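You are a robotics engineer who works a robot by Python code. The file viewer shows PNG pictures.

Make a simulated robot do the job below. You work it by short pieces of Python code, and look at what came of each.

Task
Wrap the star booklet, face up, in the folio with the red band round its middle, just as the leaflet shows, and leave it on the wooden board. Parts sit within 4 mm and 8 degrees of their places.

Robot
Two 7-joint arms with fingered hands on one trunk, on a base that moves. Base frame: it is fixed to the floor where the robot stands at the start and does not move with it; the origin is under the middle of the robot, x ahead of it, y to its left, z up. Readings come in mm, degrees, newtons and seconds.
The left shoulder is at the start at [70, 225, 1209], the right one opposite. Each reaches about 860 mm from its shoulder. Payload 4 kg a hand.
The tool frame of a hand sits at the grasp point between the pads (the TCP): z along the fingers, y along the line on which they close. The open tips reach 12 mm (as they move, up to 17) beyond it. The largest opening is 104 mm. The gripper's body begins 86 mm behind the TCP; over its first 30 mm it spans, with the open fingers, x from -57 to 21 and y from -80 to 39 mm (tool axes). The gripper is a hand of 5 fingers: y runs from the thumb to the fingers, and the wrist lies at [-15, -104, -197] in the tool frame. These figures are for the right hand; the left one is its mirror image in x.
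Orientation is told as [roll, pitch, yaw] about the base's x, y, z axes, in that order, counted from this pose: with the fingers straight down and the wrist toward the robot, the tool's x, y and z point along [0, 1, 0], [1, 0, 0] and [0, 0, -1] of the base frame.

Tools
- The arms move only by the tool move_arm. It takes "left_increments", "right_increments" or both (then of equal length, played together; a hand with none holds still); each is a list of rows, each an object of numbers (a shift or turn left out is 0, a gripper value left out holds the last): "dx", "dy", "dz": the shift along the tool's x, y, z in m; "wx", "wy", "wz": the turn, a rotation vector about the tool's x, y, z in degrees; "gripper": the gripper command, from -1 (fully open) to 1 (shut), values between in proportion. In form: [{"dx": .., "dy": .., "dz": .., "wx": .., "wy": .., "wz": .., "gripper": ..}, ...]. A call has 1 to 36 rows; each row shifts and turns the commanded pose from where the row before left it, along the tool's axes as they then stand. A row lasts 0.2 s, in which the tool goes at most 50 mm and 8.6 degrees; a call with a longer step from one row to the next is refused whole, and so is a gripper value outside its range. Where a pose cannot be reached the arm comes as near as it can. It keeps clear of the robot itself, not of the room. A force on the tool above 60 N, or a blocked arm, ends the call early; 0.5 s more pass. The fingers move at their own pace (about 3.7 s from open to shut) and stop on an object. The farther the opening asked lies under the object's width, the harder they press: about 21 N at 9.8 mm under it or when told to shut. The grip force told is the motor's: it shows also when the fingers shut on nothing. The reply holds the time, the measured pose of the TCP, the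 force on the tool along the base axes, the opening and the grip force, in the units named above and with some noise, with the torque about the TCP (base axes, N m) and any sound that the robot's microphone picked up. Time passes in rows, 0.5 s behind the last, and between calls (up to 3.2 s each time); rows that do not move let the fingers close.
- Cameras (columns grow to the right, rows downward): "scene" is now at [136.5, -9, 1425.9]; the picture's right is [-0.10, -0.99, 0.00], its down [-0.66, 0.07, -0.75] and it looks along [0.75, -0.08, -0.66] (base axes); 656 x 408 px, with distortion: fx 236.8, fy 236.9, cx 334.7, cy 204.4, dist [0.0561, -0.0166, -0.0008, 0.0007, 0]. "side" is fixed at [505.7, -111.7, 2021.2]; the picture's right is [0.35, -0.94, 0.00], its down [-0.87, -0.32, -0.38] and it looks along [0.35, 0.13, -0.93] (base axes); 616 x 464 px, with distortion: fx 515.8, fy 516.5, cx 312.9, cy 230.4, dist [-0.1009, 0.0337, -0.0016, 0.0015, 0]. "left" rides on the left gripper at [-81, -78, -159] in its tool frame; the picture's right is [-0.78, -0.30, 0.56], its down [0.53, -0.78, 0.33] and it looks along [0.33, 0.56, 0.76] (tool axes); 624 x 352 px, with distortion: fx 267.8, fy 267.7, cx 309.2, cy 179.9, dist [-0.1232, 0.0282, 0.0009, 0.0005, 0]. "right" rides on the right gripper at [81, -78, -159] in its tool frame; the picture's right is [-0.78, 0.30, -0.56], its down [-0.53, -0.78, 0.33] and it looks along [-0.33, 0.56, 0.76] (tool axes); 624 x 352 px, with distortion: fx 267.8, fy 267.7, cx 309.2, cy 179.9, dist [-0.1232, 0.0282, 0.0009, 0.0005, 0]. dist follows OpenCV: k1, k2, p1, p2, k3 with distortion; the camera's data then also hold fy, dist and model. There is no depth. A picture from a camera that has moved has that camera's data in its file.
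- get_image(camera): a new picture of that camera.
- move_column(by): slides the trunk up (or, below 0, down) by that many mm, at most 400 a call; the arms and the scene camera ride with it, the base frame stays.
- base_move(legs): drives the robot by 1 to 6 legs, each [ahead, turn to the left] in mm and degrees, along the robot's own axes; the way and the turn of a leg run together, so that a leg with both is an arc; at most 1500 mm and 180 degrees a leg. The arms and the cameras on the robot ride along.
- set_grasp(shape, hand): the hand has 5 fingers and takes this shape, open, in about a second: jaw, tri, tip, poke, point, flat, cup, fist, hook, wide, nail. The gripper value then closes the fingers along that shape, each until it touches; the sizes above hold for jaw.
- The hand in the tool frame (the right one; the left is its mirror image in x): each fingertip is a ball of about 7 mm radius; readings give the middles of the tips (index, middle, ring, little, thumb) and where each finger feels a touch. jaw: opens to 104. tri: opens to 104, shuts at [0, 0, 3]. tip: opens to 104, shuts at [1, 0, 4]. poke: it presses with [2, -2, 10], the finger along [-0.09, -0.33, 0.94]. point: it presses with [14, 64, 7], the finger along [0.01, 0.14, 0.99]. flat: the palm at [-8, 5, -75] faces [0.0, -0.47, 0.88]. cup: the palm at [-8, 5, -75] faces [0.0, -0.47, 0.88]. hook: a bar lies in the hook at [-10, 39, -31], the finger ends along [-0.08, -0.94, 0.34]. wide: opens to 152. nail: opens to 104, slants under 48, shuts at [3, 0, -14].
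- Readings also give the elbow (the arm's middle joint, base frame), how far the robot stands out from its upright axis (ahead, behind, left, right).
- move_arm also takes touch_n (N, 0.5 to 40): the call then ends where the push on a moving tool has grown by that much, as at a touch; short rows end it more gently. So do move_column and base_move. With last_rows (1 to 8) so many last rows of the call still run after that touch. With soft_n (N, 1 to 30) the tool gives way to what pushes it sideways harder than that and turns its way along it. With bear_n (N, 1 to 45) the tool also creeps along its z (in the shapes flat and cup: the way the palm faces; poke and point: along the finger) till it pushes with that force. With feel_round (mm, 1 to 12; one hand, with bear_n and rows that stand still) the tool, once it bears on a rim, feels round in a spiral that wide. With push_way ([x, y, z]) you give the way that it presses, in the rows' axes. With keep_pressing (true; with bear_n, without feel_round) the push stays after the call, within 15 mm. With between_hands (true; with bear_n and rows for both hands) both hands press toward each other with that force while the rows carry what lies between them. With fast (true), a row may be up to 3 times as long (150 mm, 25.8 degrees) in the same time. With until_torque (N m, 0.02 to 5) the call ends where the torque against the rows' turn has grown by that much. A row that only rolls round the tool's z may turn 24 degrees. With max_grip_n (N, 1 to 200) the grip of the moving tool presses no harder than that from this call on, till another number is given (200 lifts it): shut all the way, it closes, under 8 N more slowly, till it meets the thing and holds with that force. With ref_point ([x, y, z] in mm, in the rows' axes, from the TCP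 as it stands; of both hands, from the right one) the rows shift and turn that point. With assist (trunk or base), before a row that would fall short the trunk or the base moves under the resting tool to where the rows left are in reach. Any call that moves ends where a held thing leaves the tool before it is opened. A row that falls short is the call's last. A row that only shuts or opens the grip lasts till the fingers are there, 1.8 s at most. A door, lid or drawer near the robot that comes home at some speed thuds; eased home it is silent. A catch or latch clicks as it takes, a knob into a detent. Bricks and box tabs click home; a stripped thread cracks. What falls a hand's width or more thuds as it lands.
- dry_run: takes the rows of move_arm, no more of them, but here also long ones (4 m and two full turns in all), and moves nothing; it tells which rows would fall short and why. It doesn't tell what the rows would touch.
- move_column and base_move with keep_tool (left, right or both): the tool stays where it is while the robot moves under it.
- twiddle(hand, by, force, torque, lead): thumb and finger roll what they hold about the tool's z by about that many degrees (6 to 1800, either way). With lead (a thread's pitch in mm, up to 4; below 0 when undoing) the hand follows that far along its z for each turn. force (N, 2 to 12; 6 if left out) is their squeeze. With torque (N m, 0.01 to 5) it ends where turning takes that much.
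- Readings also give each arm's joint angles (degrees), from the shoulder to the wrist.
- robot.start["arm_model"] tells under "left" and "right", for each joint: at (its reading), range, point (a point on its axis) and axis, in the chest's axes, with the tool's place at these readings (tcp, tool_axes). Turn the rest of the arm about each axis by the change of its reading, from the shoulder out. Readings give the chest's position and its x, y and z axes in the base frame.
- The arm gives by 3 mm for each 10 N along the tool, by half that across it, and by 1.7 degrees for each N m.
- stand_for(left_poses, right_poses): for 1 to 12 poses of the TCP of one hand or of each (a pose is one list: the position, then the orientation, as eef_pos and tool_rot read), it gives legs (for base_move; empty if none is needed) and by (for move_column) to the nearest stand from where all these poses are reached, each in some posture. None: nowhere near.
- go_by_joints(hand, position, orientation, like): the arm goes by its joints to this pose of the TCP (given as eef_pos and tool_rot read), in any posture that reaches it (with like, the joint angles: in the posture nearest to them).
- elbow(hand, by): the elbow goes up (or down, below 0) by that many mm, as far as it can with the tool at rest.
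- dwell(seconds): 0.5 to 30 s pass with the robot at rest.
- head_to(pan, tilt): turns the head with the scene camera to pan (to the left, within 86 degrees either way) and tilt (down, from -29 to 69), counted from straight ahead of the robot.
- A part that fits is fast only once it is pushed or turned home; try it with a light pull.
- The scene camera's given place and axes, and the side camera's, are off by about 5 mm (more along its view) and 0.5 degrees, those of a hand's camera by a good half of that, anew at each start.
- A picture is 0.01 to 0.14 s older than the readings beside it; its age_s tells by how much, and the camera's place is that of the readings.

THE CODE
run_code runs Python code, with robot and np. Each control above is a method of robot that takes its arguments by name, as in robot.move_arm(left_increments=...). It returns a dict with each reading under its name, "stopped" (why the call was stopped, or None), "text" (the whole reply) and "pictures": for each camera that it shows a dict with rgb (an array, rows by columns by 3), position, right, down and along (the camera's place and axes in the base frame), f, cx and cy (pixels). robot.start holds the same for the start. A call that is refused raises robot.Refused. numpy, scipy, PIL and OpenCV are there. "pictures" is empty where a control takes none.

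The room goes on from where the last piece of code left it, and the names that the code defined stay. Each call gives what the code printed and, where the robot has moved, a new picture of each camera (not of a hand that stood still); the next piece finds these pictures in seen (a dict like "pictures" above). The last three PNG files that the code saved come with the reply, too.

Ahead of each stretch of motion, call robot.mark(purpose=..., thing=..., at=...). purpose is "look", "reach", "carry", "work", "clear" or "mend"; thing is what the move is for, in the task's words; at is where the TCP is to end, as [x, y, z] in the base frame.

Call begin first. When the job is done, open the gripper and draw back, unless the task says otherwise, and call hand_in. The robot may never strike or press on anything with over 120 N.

Request:
begin()

```text
The code runs in /workdir/runs/start0.
time_s: 0.0
left_eef_pos: [490.1, 140.2, 1172.3]
left_tool_rot: [0.0, 0.0, 0.0]
left_ft_force: [0.1, -0.1, 0.3]
left_ft_torque: [-0.03, 0.0, 0.04]
left_grip_width: 103.6
left_grip_force: 0.0
left_shape: jaw
left_fingertips: [[-5.2, 58.5, 2.6], [10.8, 58.8, 4.3], [27.1, 59.7, 0.1], [43.6, 57.8, -18.5], [0.0, -58.9, 1.5]]
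left_joint angles: [96.2, 42.2, -65.3, 118.9, 71.5, -102.9, 69.7]
left_elbow: [323.0, 434.7, 1243.5]
right_eef_pos: [483.7, -246.1, 1179.9]
right_tool_rot: [-0.1, 0.0, -0.1]
right_ft_force: [0.2, 0.0, 0.4]
right_ft_torque: [0.0, 0.0, 0.03]
right_grip_width: 103.6
right_grip_force: 0.0
right_shape: jaw
right_fingertips: [[5.5, 58.2, 3.3], [-11.2, 58.5, 3.9], [-28.8, 59.0, 0.3], [-43.1, 57.0, -18.9], [0.1, -59.2, 2.2]]
right_joint angles: [77.6, 52.2, -39.2, 120.3, -111.1, 110.1, -128.7]
right_elbow: [280.5, -478.7, 1177.6]
trunk travel left (down, up): [-704.0, 236.0]
robot x, y, heading: [0.7, -2.1, 0.1]
stands out: [565.0, 270.0, 508.0, 558.0]
chest position: [-0.9, 0.1, 1210.0]
chest axes: [[1.0, 0.0, -0.0002], [0.0, 1.0, 0.0], [0.0002, 0.0, 1.0]]
head pan, tilt: [-5.9, 41.4]
at 0 s; pictures: scene, right, left, side
```

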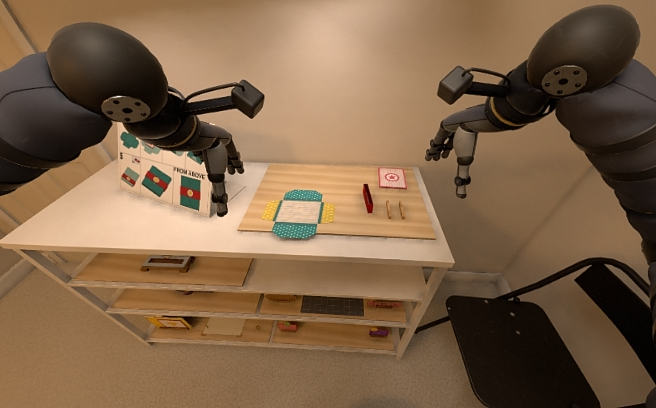

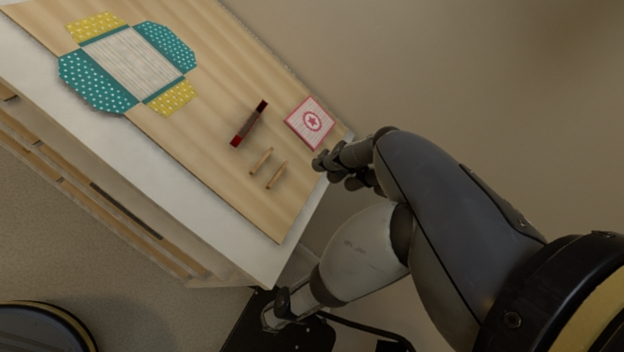

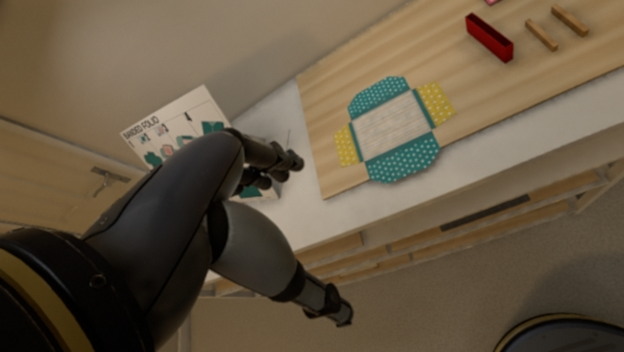

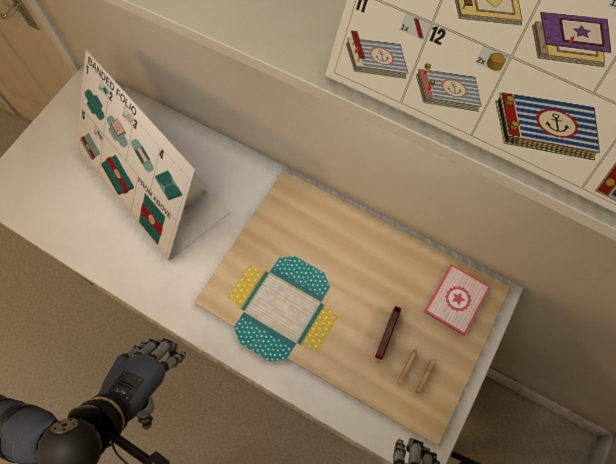

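```python
from PIL import Image
import cv2, os
print(robot.start.keys())
P=robot.start['pictures']
for k,v in P.items():
    print(k,{a:b for a,b in v.items() if a!='rgb'})
def crop(img,box,s,name):
    im=Image.fromarray(np.asarray(img).astype(np.uint8)).crop(box)
    im=im.resize((im.width*s,im.height*s),Image.LANCZOS); im.save(name)
crop(P['side']['rgb'],(60,40,240,270),5,'a.png')
crop(P['scene']['rgb'],(100,110,240,230),7,'b.png')
crop(P['side']['rgb'],(200,230,520,420),4,'c.png')
print(robot.start['arm_model'])
```

```text
dict_keys(['stopped', 'text', 'time_s', 'left_eef_pos', 'left_tool_rot', 'left_ft_force', 'left_ft_torque', 'left_grip_width', 'left_grip_force', 'left_shape', 'left_fingertips', 'left_joint angles', 'left_elbow', 'right_eef_pos', 'right_tool_rot', 'right_ft_force', 'right_ft_torque', 'right_grip_width', 'right_grip_force', 'right_shape', 'right_fingertips', 'right_joint angles', 'right_elbow', 'trunk travel left (down, up)', 'robot x, y, heading', 'stands out', 'chest position', 'chest axes', 'head pan, tilt', 'pictures', 'arm_model'])
scene {'position': array([ 136.5,   -9. , 1425.9]), 'right': array([-0.1028, -0.9947,  0.    ]), 'down': array([-0.6583,  0.0681, -0.7497]), 'along': array([ 0.7457, -0.0771, -0.6618]), 'f': 236.8, 'cx': 334.7, 'cy': 204.4, 'fy': 236.9, 'dist': array([ 0.0561, -0.0166, -0.0008,  0.0007,  0.    ]), 'model': 'radial', 'age_s': 0.117}
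right {'position': array([ 403.9, -164.6, 1338.9]), 'right': array([ 0.2964, -0.7766,  0.5559]), 'down': array([-0.7777, -0.5342, -0.3315]), 'along': array([ 0.5543, -0.3341, -0.7623]), 'f': 267.8, 'cx': 309.2, 'cy': 179.9, 'fy': 267.7, 'dist': array([-0.1232,  0.0282,  0.0009,  0.0005,  0.    ]), 'model': 'radial', 'age_s': 0.117}
left {'position': array([ 411.5,   59.7, 1331.5]), 'right': array([-0.2958, -0.7762, -0.5568]), 'down': array([-0.7764,  0.5349, -0.3332]), 'along': array([ 0.5565,  0.3337, -0.7609]), 'f': 267.8, 'cx': 309.2, 'cy': 179.9, 'fy': 267.7, 'dist': array([-0.1232,  0.0282,  0.0009,  0.0005,  0.    ]), 'model': 'radial', 'age_s': 0.132}
side {'position': array([ 505.7, -111.7, 2021.2]), 'right': array([ 0.35  , -0.9368,  0.    ]), 'down': array([-0.8675, -0.3241, -0.3774]), 'along': array([ 0.3535,  0.1321, -0.9261]), 'f': 515.8, 'cx': 312.9, 'cy': 230.4, 'fy': 516.5, 'dist': array([-0.1009,  0.0337, -0.0016,  0.0015,  0.    ]), 'model': 'radial', 'age_s': 0.138}
{'left': {'at': [96.23, 42.25, -65.35, 118.9, 71.52, -102.9, 69.7], 'range': [[-66.0, 170.0], [-23.0, 147.0], [-147.0, 147.0], [2.0, 144.0], [-164.0, 164.0], [-115.0, 115.0], [-172.0, 172.0]], 'point': [[69.8, 155.0, 0.1], [69.8, 225.0, 0.1], [142.6, 291.6, 8.0], [323.9, 433.5, 36.3], [355.7, 348.1, 80.2], [384.5, 155.4, 160.8], [417.5, 155.4, 116.9]], 'axis': [[0.0, -1.0, 0.0], [-0.1088, 0.0, 0.9941], [-0.7359, -0.6723, -0.0805], [0.3776, -0.3088, -0.8729], [-0.1364, 0.9139, -0.3823], [-0.749, -0.3477, -0.564], [-0.6016, 0.0, 0.7988]], 'slides': [False, False, False, False, False, False, False], 'tcp': [488.9, 140.4, -36.4], 'tool_axes': [[-0.0007, 1.0, -0.0005], [1.0, 0.0007, -0.0003], [-0.0003, -0.0005, -1.0]]}, 'right': {'at': [77.61, 52.24, -39.19, 120.32, -111.09, 110.06, -128.71], 'range':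 [[-66.0, 170.0], [-23.0, 147.0], [-147.0, 147.0], [2.0, 144.0], [-164.0, 164.0], [-115.0, 115.0], [-172.0, 172.0]], 'point': [[69.8, -155.0, 0.1], [69.8, -225.0, 0.1], [129.0, -303.2, -12.9], [280.2, -478.1, -30.2], [323.2, -415.1, 36.3], [378.6, -260.6, 168.5], [411.7, -260.6, 124.6]], 'axis': [[0.0, -1.0, 0.0], [-0.2144, 0.0, -0.9767], [0.5981, -0.7906, -0.1312], [-0.4631, -0.4746, 0.7486], [0.2627, 0.7331, 0.6273], [-0.6231, 0.6253, -0.4698], [0.6019, -0.0002, -0.7986]], 'slides': [False, False, False, False, False, False, False], 'tcp': [483.1, -245.6, -28.7], 'tool_axes': [[0.0, 1.0, -0.0002], [1.0, 0.0, 0.0001], [0.0001, -0.0002, -1.0]]}}
at 0 s; pictures: a.png, b.png, c.png
```

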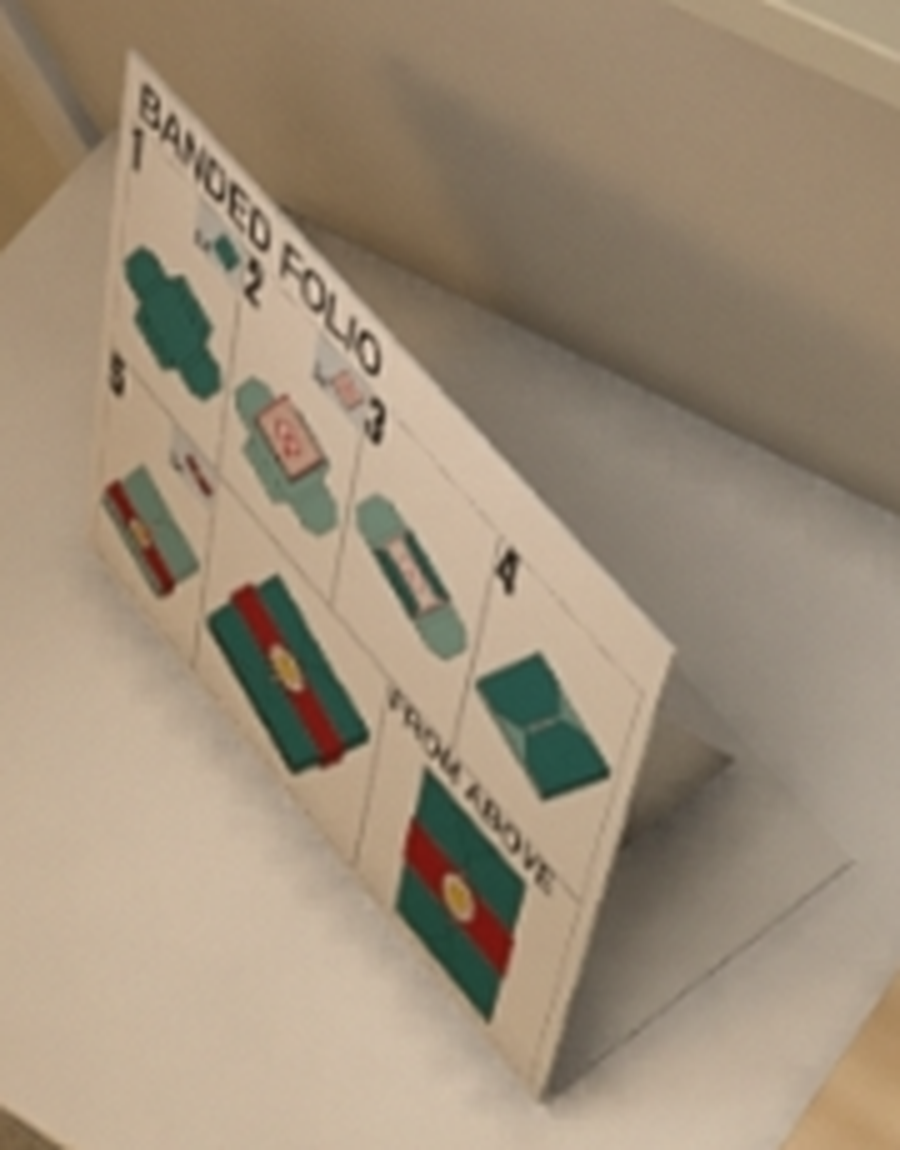

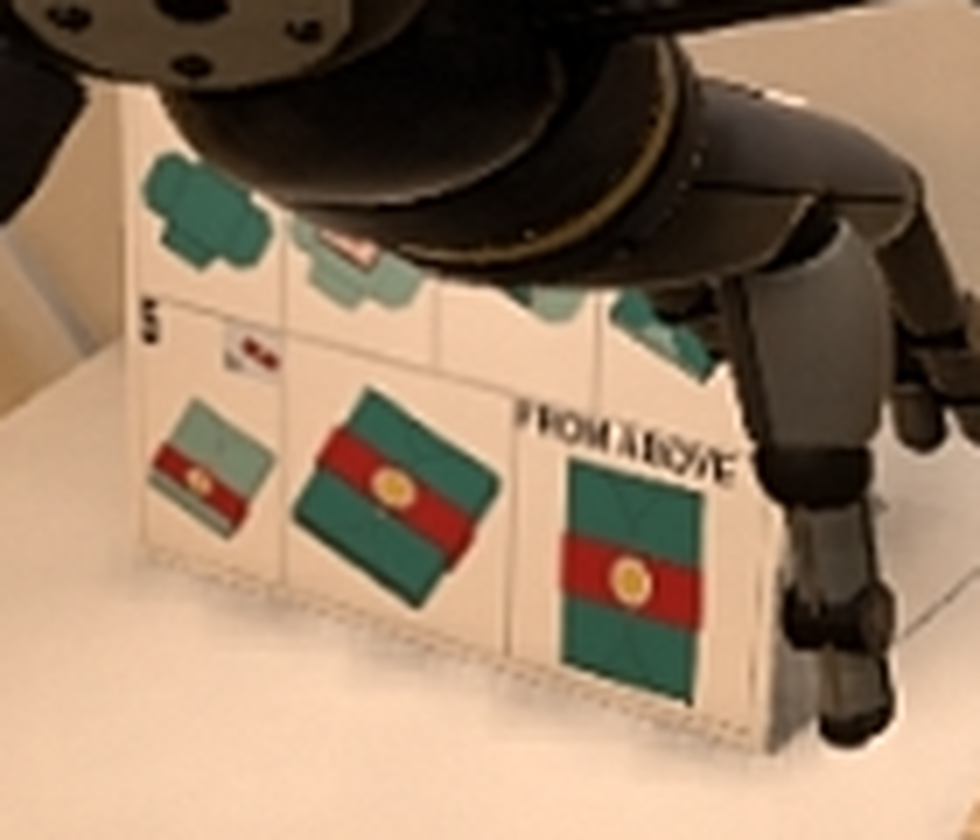

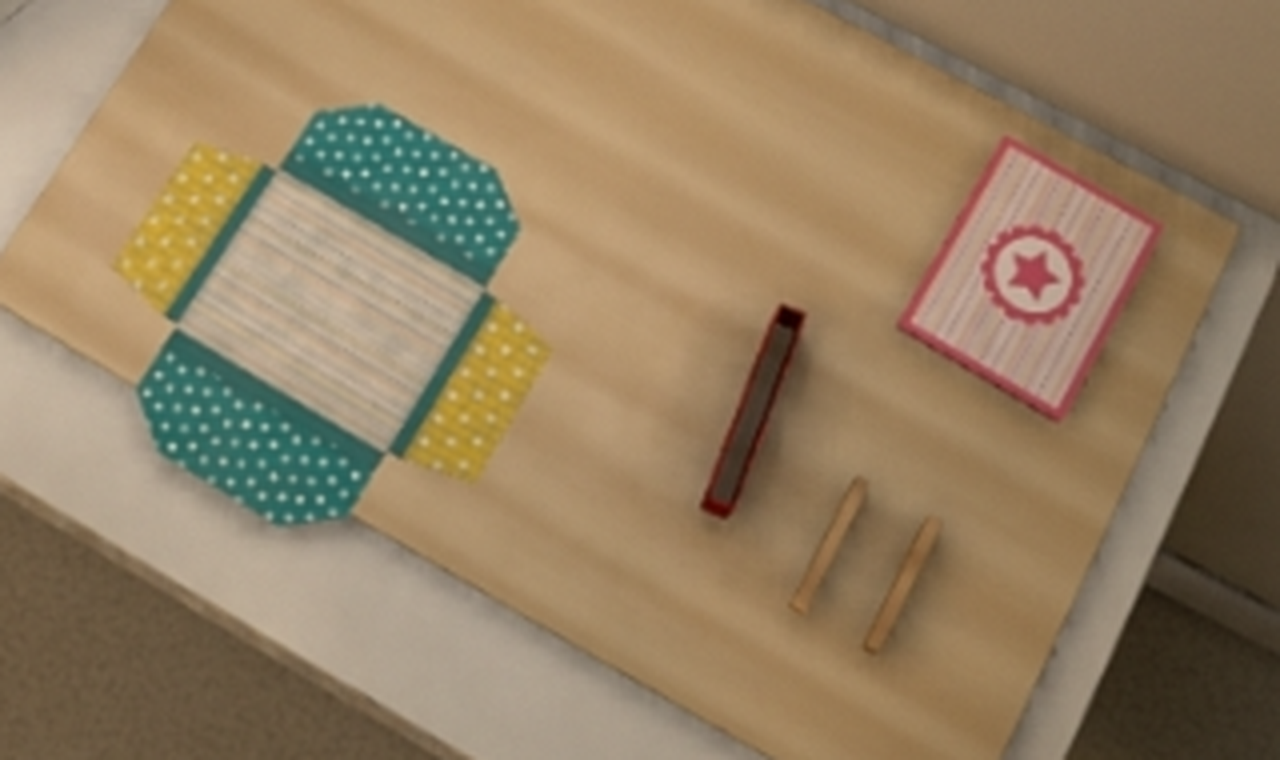

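```python
from scipy.spatial.transform import Rotation as Rot
from scipy.optimize import least_squares
def K(c): return np.array([[c['f'],0,c['cx']],[0,c['fy'],c['cy']],[0,0,1.]])
def RC(c): return np.array([c['right'],c['down'],c['along']],float)
def ray(c,uv):
    p=cv2.undistortPointsIter(np.array(uv,float).reshape(-1,1,2),K(c),np.array(c['dist'],float),None,None,(3,100,1e-9)).reshape(-1,2)
    d=np.c_[p,np.ones(len(p))]@RC(c)
    return d/np.linalg.norm(d,axis=1,keepdims=True)
def onz(c,uv,z):
    d=ray(c,uv); o=np.array(c['position'],float)
    return o+d*((z-o[2])/d[:,2:3])
def proj(c,X):
    X=np.array(X,float).reshape(-1,3)
    q=(X-np.array(c['position']))@RC(c).T
    return cv2.projectPoints(q,np.zeros(3),np.zeros(3),K(c),np.array(c['dist'],float))[0].reshape(-1,2)
def tri(obs):
    A=np.zeros((3,3));b=np.zeros(3)
    for c,uv in obs:
        d=ray(c,[uv])[0];M=np.eye(3)-np.outer(d,d);A+=M;b+=M@np.array(c['position'])
    X=np.linalg.solve(A,b)
    return X.round(1),[ (proj(c,X)[0]-uv).round(1).tolist() for c,uv in obs]
def avg(cam,n=8):
    ims=[]
    for i in range(n):
        r=robot.get_image(camera=cam); c=r['pictures'][cam]; ims.append(c['rgb'].astype(float))
    c=dict(c); c['rgb']=np.mean(ims,0); return c
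def ortho(c,z,x0,x1,y0,y1,s=3,name=None,grid=20,gain=1.0):
    # picture up = +x, left=+y
    xs=np.arange(x1,x0,-1/s); ys=np.arange(y1,y0,-1/s)
    Y,X=np.meshgrid(ys,xs)
    uv=proj(c,np.c_[X.ravel(),Y.ravel(),np.full(X.size,z)]).astype(np.float32)
    im=cv2.remap(np.clip(c['rgb']*gain,0,255).astype(np.float32),uv[:,0].reshape(X.shape),uv[:,1].reshape(X.shape),cv2.INTER_CUBIC)
    im=np.ascontiguousarray(np.clip(im,0,255).astype(np.uint8))
    if grid:
        ov=im.copy()
        for x in range(int(np.ceil(x0/grid))*grid,int(x1),grid):
            r=int((x1-x)*s); cv2.line(ov,(0,r),(im.shape[1],r),(0,0,255),1)
        for y in range(int(np.ceil(y0/grid))*grid,int(y1),grid):
            r=int((y1-y)*s); cv2.line(ov,(r,0),(r,im.shape[0]),(0,0,255),1)
        im=cv2.addWeighted(ov,.25,im,.75,0)
        for x in range(int(np.ceil(x0/grid))*grid,int(x1),grid):
            r=int((x1-x)*s); cv2.putText(im,str(x),(2,r-2),0,.4,(0,0,160),1)
        for y in range(int(np.ceil(y0/grid))*grid,int(y1),grid):
            r=int((y1-y)*s); cv2.putText(im,str(y),(r+2,12),0,.4,(0,0,160),1)
    if name: Image.fromarray(im).save(name)
    return im
def zoom(c,box,s,name,gain=1.0,pts=None,grid=10):
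    im=Image.fromarray(np.clip(c['rgb']*gain,0,255).astype(np.uint8)).crop(box)
    im=np.ascontiguousarray(im.resize((im.width*s,im.height*s),Image.BICUBIC)).copy()
    if grid:
        for u in range(-(-box[0]//grid)*grid,box[2],grid):
            x=int((u-box[0]+.5)*s); cv2.line(im,(x,0),(x,6),(0,255,255),1); 
            if u%(2*grid)==0: cv2.putText(im,str(u),(x-10,18),0,.4,(0,255,255),1)
        for u in range(-(-box[1]//grid)*grid,box[3],grid):
            x=int((u-box[1]+.5)*s); cv2.line(im,(0,x),(6,x),(0,255,255),1); 
            if u%(2*grid)==0: cv2.putText(im,str(u),(8,x+4),0,.4,(0,255,255),1)
    if pts is not None:
        for p in proj(c,pts):
            cv2.drawMarker(im,(int((p[0]-box[0]+.5)*s),int((p[1]-box[1]+.5)*s)),(0,0,255),cv2.MARKER_CROSS,9,1)
    Image.fromarray(im).save(name); return im
S0={k:avg(k) for k in ['side','scene','left','right']}
zoom(S0['side'],(215,240,365,375),8,'a.png',1.3)
zoom(S0['right'],(45,0,215,130),7,'b.png',1.5)
zoom(S0['left'],(320,60,470,195),8,'c.png',1.5)
```

```text
at 0 s; pictures: a.png, b.png, c.png
```

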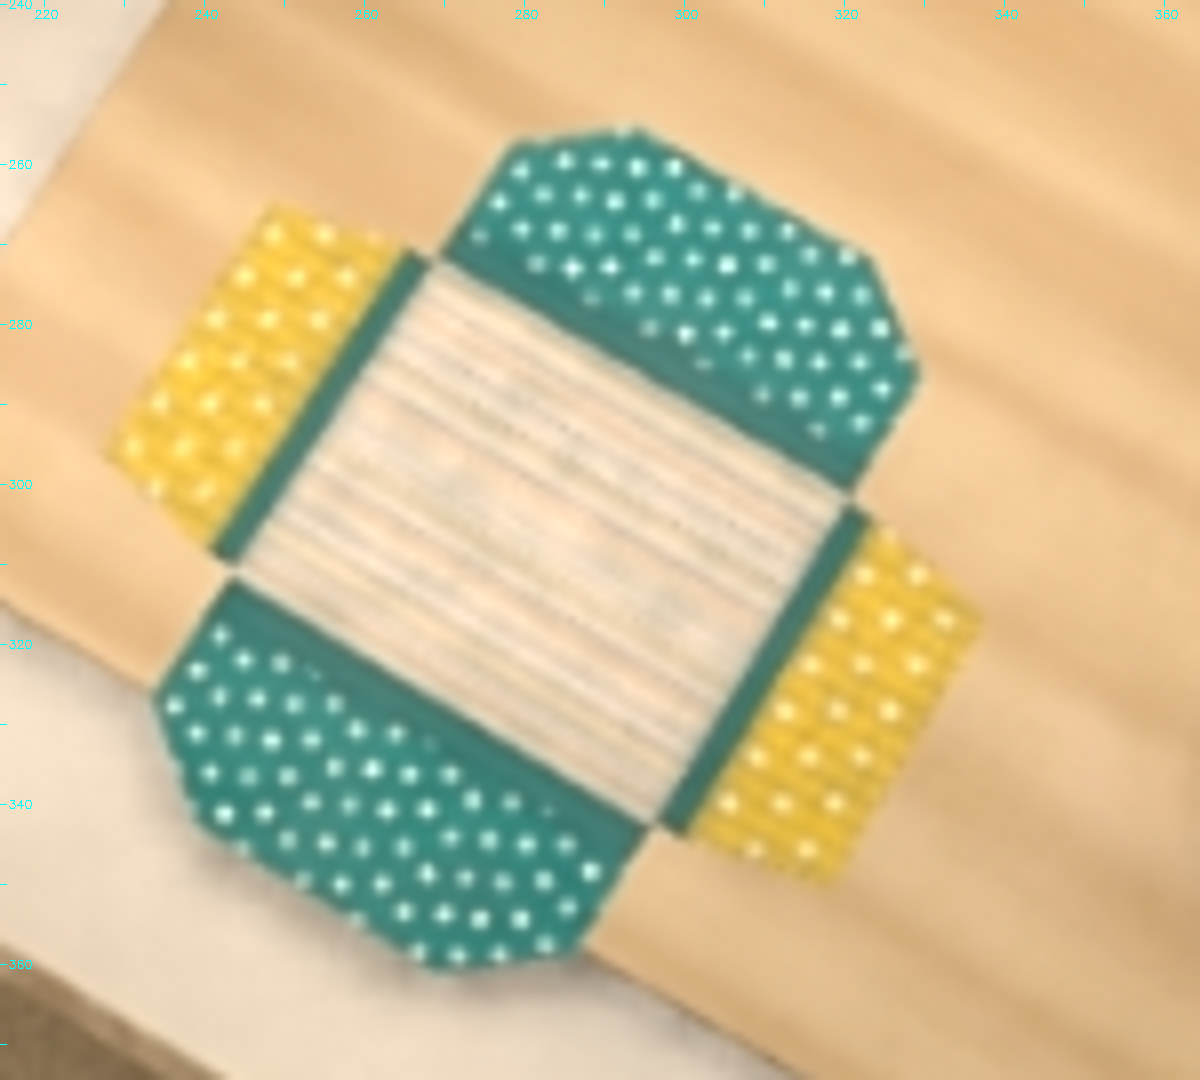

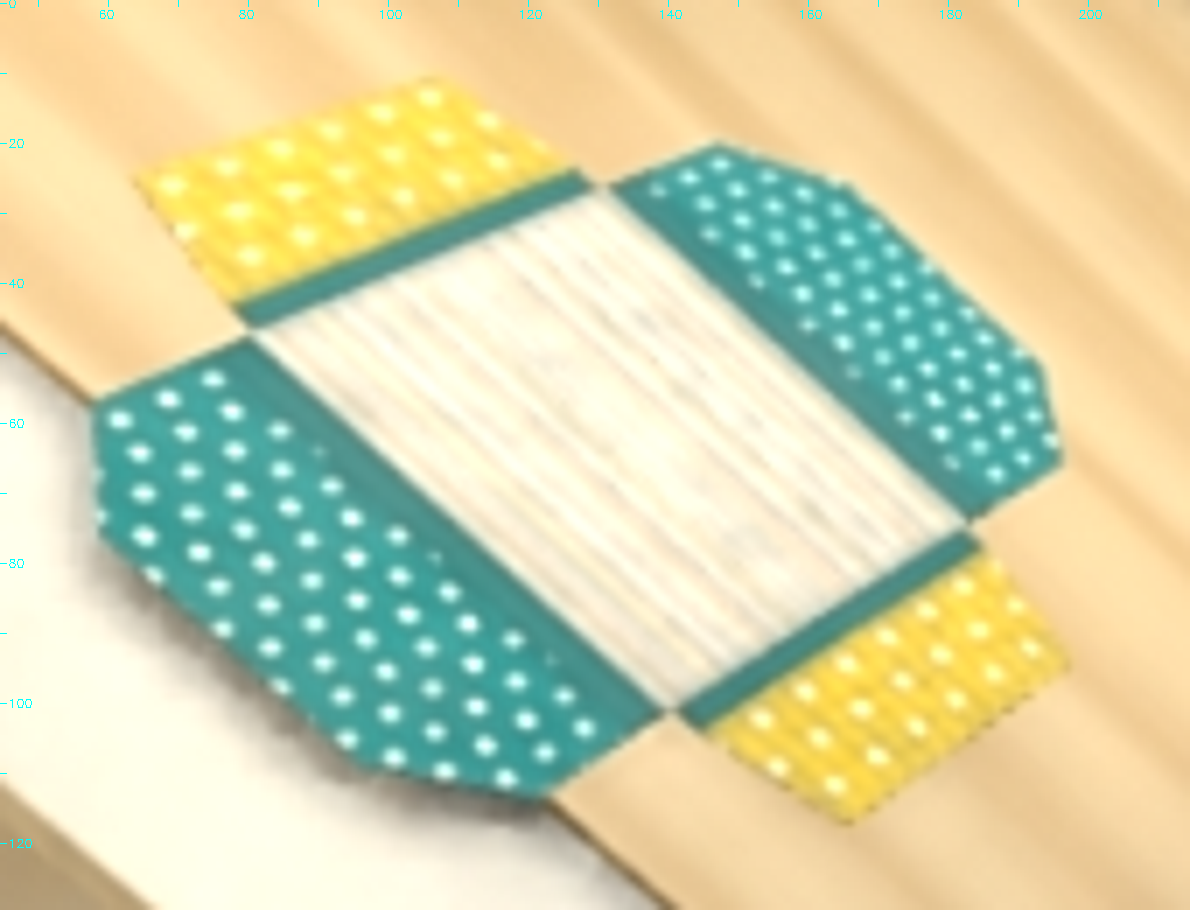

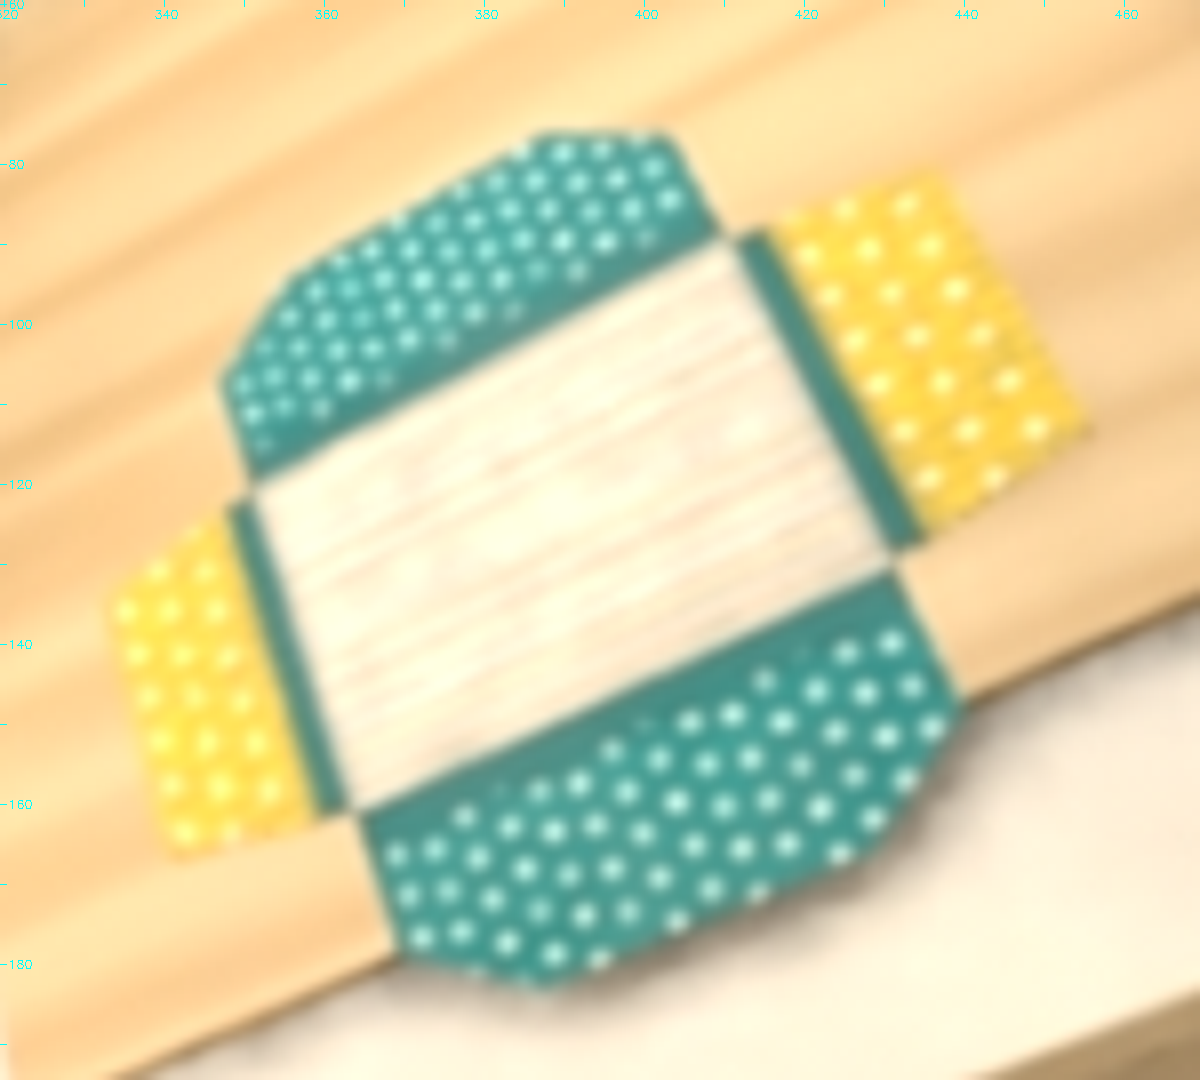

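```python
def zp(box,s,x,y): return (box[0]+x/s-.5,box[1]+y/s-.5)
sd=lambda x,y:(S0['side'],zp((215,240),8,x,y)); rt=lambda x,y:(S0['right'],zp((45,0),7,x,y)); lf=lambda x,y:(S0['left'],zp((320,60),8,x,y))
pts={'FL':[sd(436,258),rt(602,187),lf(253,488)],'FR':[sd(852,498),rt(970,524),lf(730,236)],'NR':[sd(654,823),rt(673,708),lf(893,560)],'NL':[sd(235,571),rt(253,332),lf(357,815)],
'yL1':[sd(275,198),rt(435,73),lf(105,600)],'yL2':[sd(102,452),rt(131,178),lf(170,862)],'yR1':[sd(987,620),rt(1072,664),lf(940,165)],'yR2':[sd(834,886),rt(850,826),lf(1096,430)],
'tF1':[sd(636,126),rt(848,184),lf(290,277)],'tF2':[sd(872,257),rt(1043,363),lf(541,131)],'tN1':[sd(196,826),rt(98,536),lf(543,992)],'tN2':[sd(438,972),rt(362,763),lf(868,857)]}
for k,v in pts.items(): print(k,tri(v))
zoom(S0['side'],(360,255,530,450),6,'a.png',1.3)
zoom(S0['right'],(215,80,365,255),7,'b.png',1.5)
zoom(S0['left'],(450,0,610,90),8,'c.png',1.5)
```

```text
FL (array([808.8, 112.8, 876.1]), [[-0.9, 0.2], [2.0, -1.3], [1.1, 1.3]])
FR (array([785.7, -24.7, 873.7]), [[-0.8, -0.2], [1.4, -1.1], [1.3, 1.2]])
NR (array([679.3,  -5.1, 873.9]), [[-0.9, -0.2], [1.8, -1.2], [1.4, 1.2]])
NL (array([702.7, 131.8, 875. ]), [[-1.1, 0.2], [2.2, -1.0], [1.0, 0.9]])
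yL1 (array([808.8, 164.7, 875. ]), [[-1.2, 0.3], [2.5, -1.1], [0.9, 1.2]])
yL2 (array([721.5, 180.6, 874.9]), [[-0.8, 0.1], [2.0, -1.6], [1.2, 1.2]])
yR1 (array([765.7, -72.6, 873.4]), [[-0.8, -0.1], [1.8, -1.2], [1.2, 1.4]])
yR2 (array([680.8, -57.4, 870.8]), [[-1.1, -0.1], [2.0, -1.0], [1.2, 1.2]])
tF1 (array([867.7,  73. , 874.7]), [[-0.8, 0.1], [1.6, -1.0], [0.9, 1.1]])
tF2 (array([854.7,  -5.6, 874.6]), [[-0.8, -0.1], [1.5, -1.0], [1.1, 1.2]])
tN1 (array([632.7, 113.4, 875.2]), [[-1.0, 0.0], [2.4, -1.6], [1.6, 1.3]])
tN2 (array([620.5,  36.7, 872.3]), [[-1.3, -0.4], [2.0, -1.2], [1.9, 1.1]])
at 0 s; pictures: a.png, b.png, c.png
```

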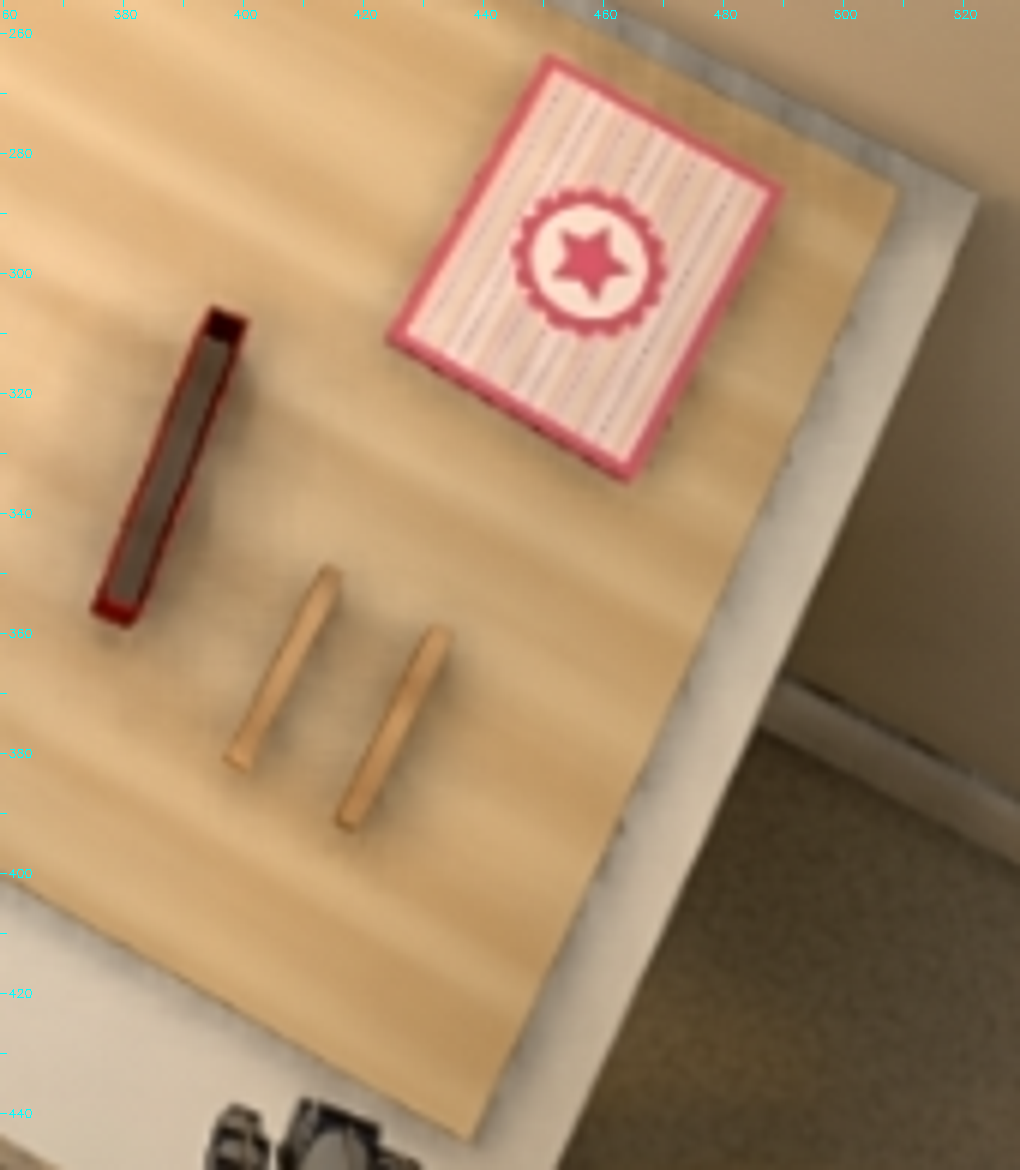

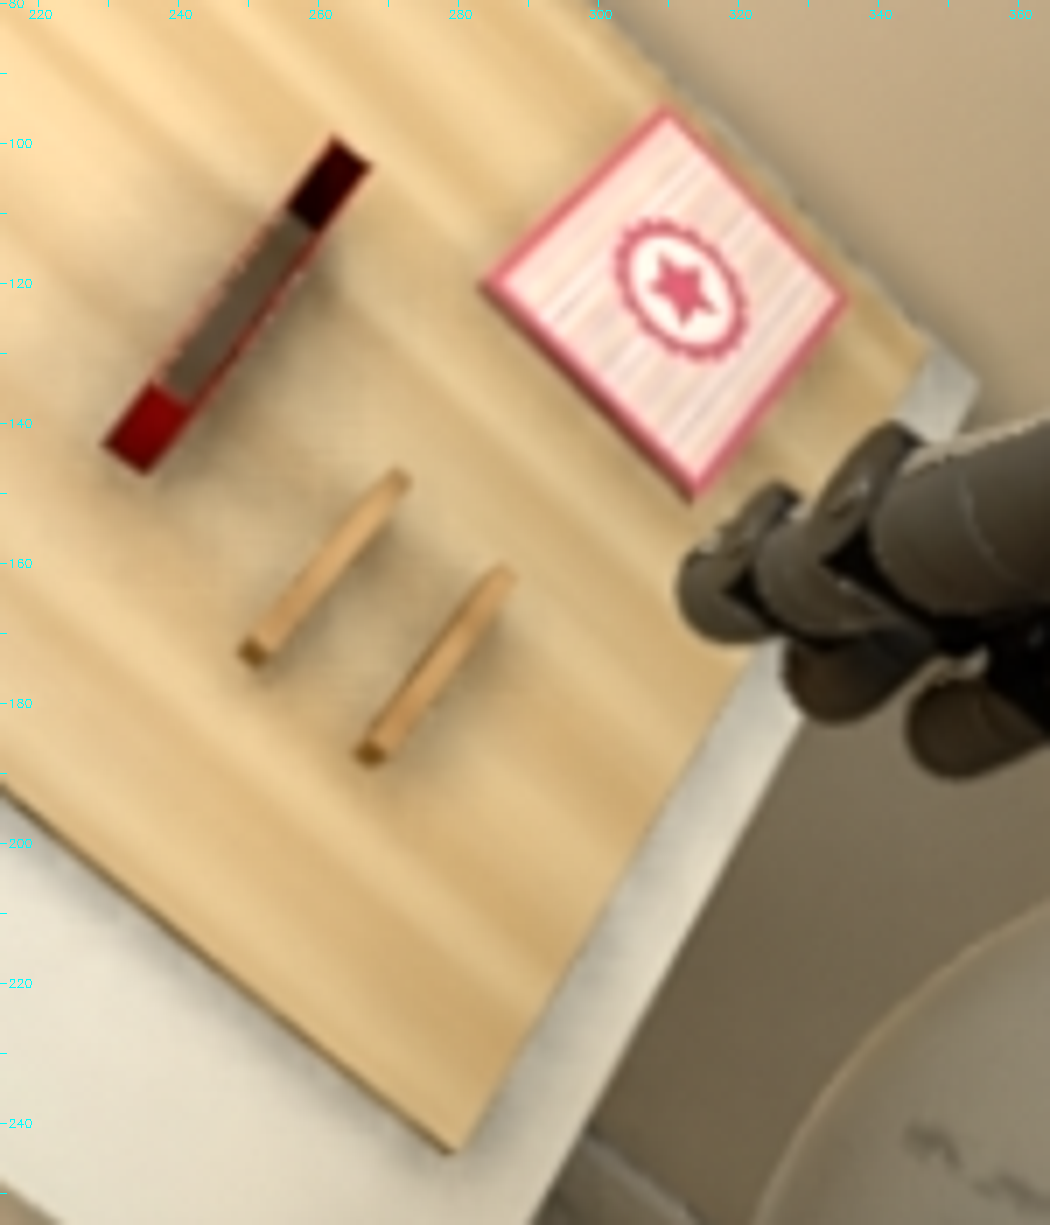

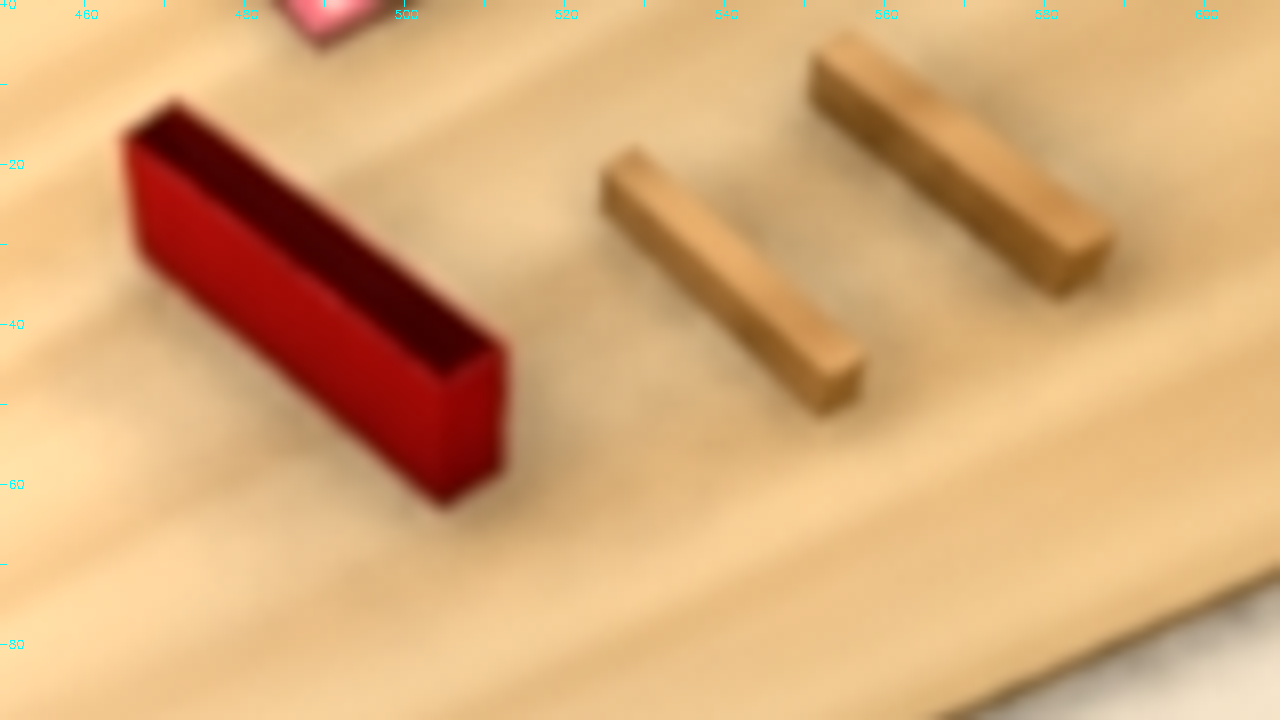

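```python
sd2=lambda x,y:(S0['side'],zp((360,255),6,x,y)); rt2=lambda x,y:(S0['right'],zp((215,80),7,x,y)); lf2=lambda x,y:(S0['left'],zp((450,0),8,x,y))
pts2={'bandFLtop':[sd2(214,305),rt2(335,134),lf2(121,135)],'bandFRtop':[sd2(248,318),rt2(373,165),lf2(176,97)],
'bandNLtop':[sd2(100,595),rt2(154,381),lf2(444,377)],'bandNRtop':[sd2(138,609),rt2(194,407),lf2(508,344)],
'bandNLbot':[sd2(91,612),rt2(101,445),lf2(443,511)],'bandNRbot':[sd2(129,629),rt2(146,477),lf2(505,468)],
'bkFL':[sd2(548,52),rt2(667,101)],'bkFR':[sd2(786,187),rt2(851,298)],'bkNR':[sd2(631,482),rt2(696,496)],'bkNL':[sd2(387,337),rt2(482,282),lf2(321,40)],
'boardNR':[sd2(472,1142),rt2(453,1152)],'boardFR':[sd2(898,188),rt2(929,349)],'tableFR':[sd2(979,196),rt2(981,381)],
's1Ntop':[sd2(237,760),rt2(258,647),lf2(843,366)],'s1Ftop':[sd2(332,567),rt2(402,472),lf2(618,158)],'s1Nbot':[rt2(246,663),lf2(842,405)],
's2Ntop':[sd2(347,820),rt2(375,746),lf2(1090,243)],'s2Ftop':[sd2(442,627),rt2(508,568),lf2(830,45)]}
for k,v in pts2.items(): print(k,tri(v))
# leaflet rectify
src=np.float32([zp((60,40),5,131,48),zp((60,40),5,673,650),zp((60,40),5,541,1100),zp((60,40),5,88,540)])
H=cv2.getPerspectiveTransform(src,np.float32([[0,0],[1400,0],[1400,1000],[0,1000]]))
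Image.fromarray(np.clip(cv2.warpPerspective(S0['side']['rgb'].astype(np.float32),H,(1400,1000),flags=cv2.INTER_CUBIC)*1.4,0,255).astype(np.uint8)).save('a.png')
ortho(S0['side'],874,520,1040,-460,300,s=2,name='b.png',grid=50,gain=1.3)
zoom(S0['scene'],(220,150,460,280),6,'c.png',1.1)
```

```text
bandFLtop (array([ 826.6, -183.5,  910.4]), [[-0.8, -0.5], [1.2, -0.7], [1.3, 1.1]])
bandFRtop (array([ 826. , -197.7,  910.5]), [[-0.4, -0.2], [1.1, -1.0], [1.1, 1.3]])
bandNLtop (array([ 711. , -178.3,  912.2]), [[-0.2, -0.2], [1.1, -1.6], [1.6, 1.8]])
bandNRtop (array([ 710.9, -192. ,  911.3]), [[-0.5, -0.2], [1.3, -0.9], [1.0, 1.3]])
bandNLbot (array([ 711.7, -178.4,  869.8]), [[-0.8, -0.4], [1.6, -1.0], [1.4, 1.5]])
bandNRbot (array([ 710.7, -193.6,  871. ]), [[-0.6, -0.4], [1.5, -1.2], [1.7, 1.7]])
bkFL (array([ 979.3, -280.8,  873.8]), [[-0.4, -0.1], [0.3, 0.2]])
bkFR (array([ 959. , -383.7,  871.7]), [[-0.3, -0.2], [0.2, 0.2]])
bkNR (array([ 827.4, -355.4,  869. ]), [[-0.5, -0.3], [0.3, 0.4]])
bkNL (array([ 848., -252.,  874.]), [[-0.5, -0.4], [1.0, -0.9], [1.3, 1.2]])
boardNR (array([ 583. , -367.7,  851. ]), [[-0.3, -0.3], [0.2, 0.3]])
boardFR (array([ 978.1, -429.4,  861. ]), [[0.0, 0.0], [-0.0, -0.0]])
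tableFR (array([ 987.9, -461.1,  857.1]), [[-0.3, -0.2], [0.2, 0.2]])
s1Ntop (array([ 677.7, -244.1,  881.3]), [[-0.5, -0.4], [1.6, -1.5], [2.0, 2.0]])
s1Ftop (array([ 755.5, -256.5,  883.1]), [[-0.4, -0.3], [1.1, -1.1], [1.4, 1.5]])
s1Nbot (array([ 676.6, -243.9,  871.3]), [[1.0, -1.6], [1.5, 1.8]])
s2Ntop (array([ 671. , -287.7,  880.9]), [[-0.5, -0.3], [1.5, -1.3], [1.7, 1.9]])
s2Ftop (array([ 749. , -300.6,  881.6]), [[-0.5, -0.5], [1.0, -0.9], [1.6, 1.3]])
at 0 s; pictures: a.png, b.png, c.png
```

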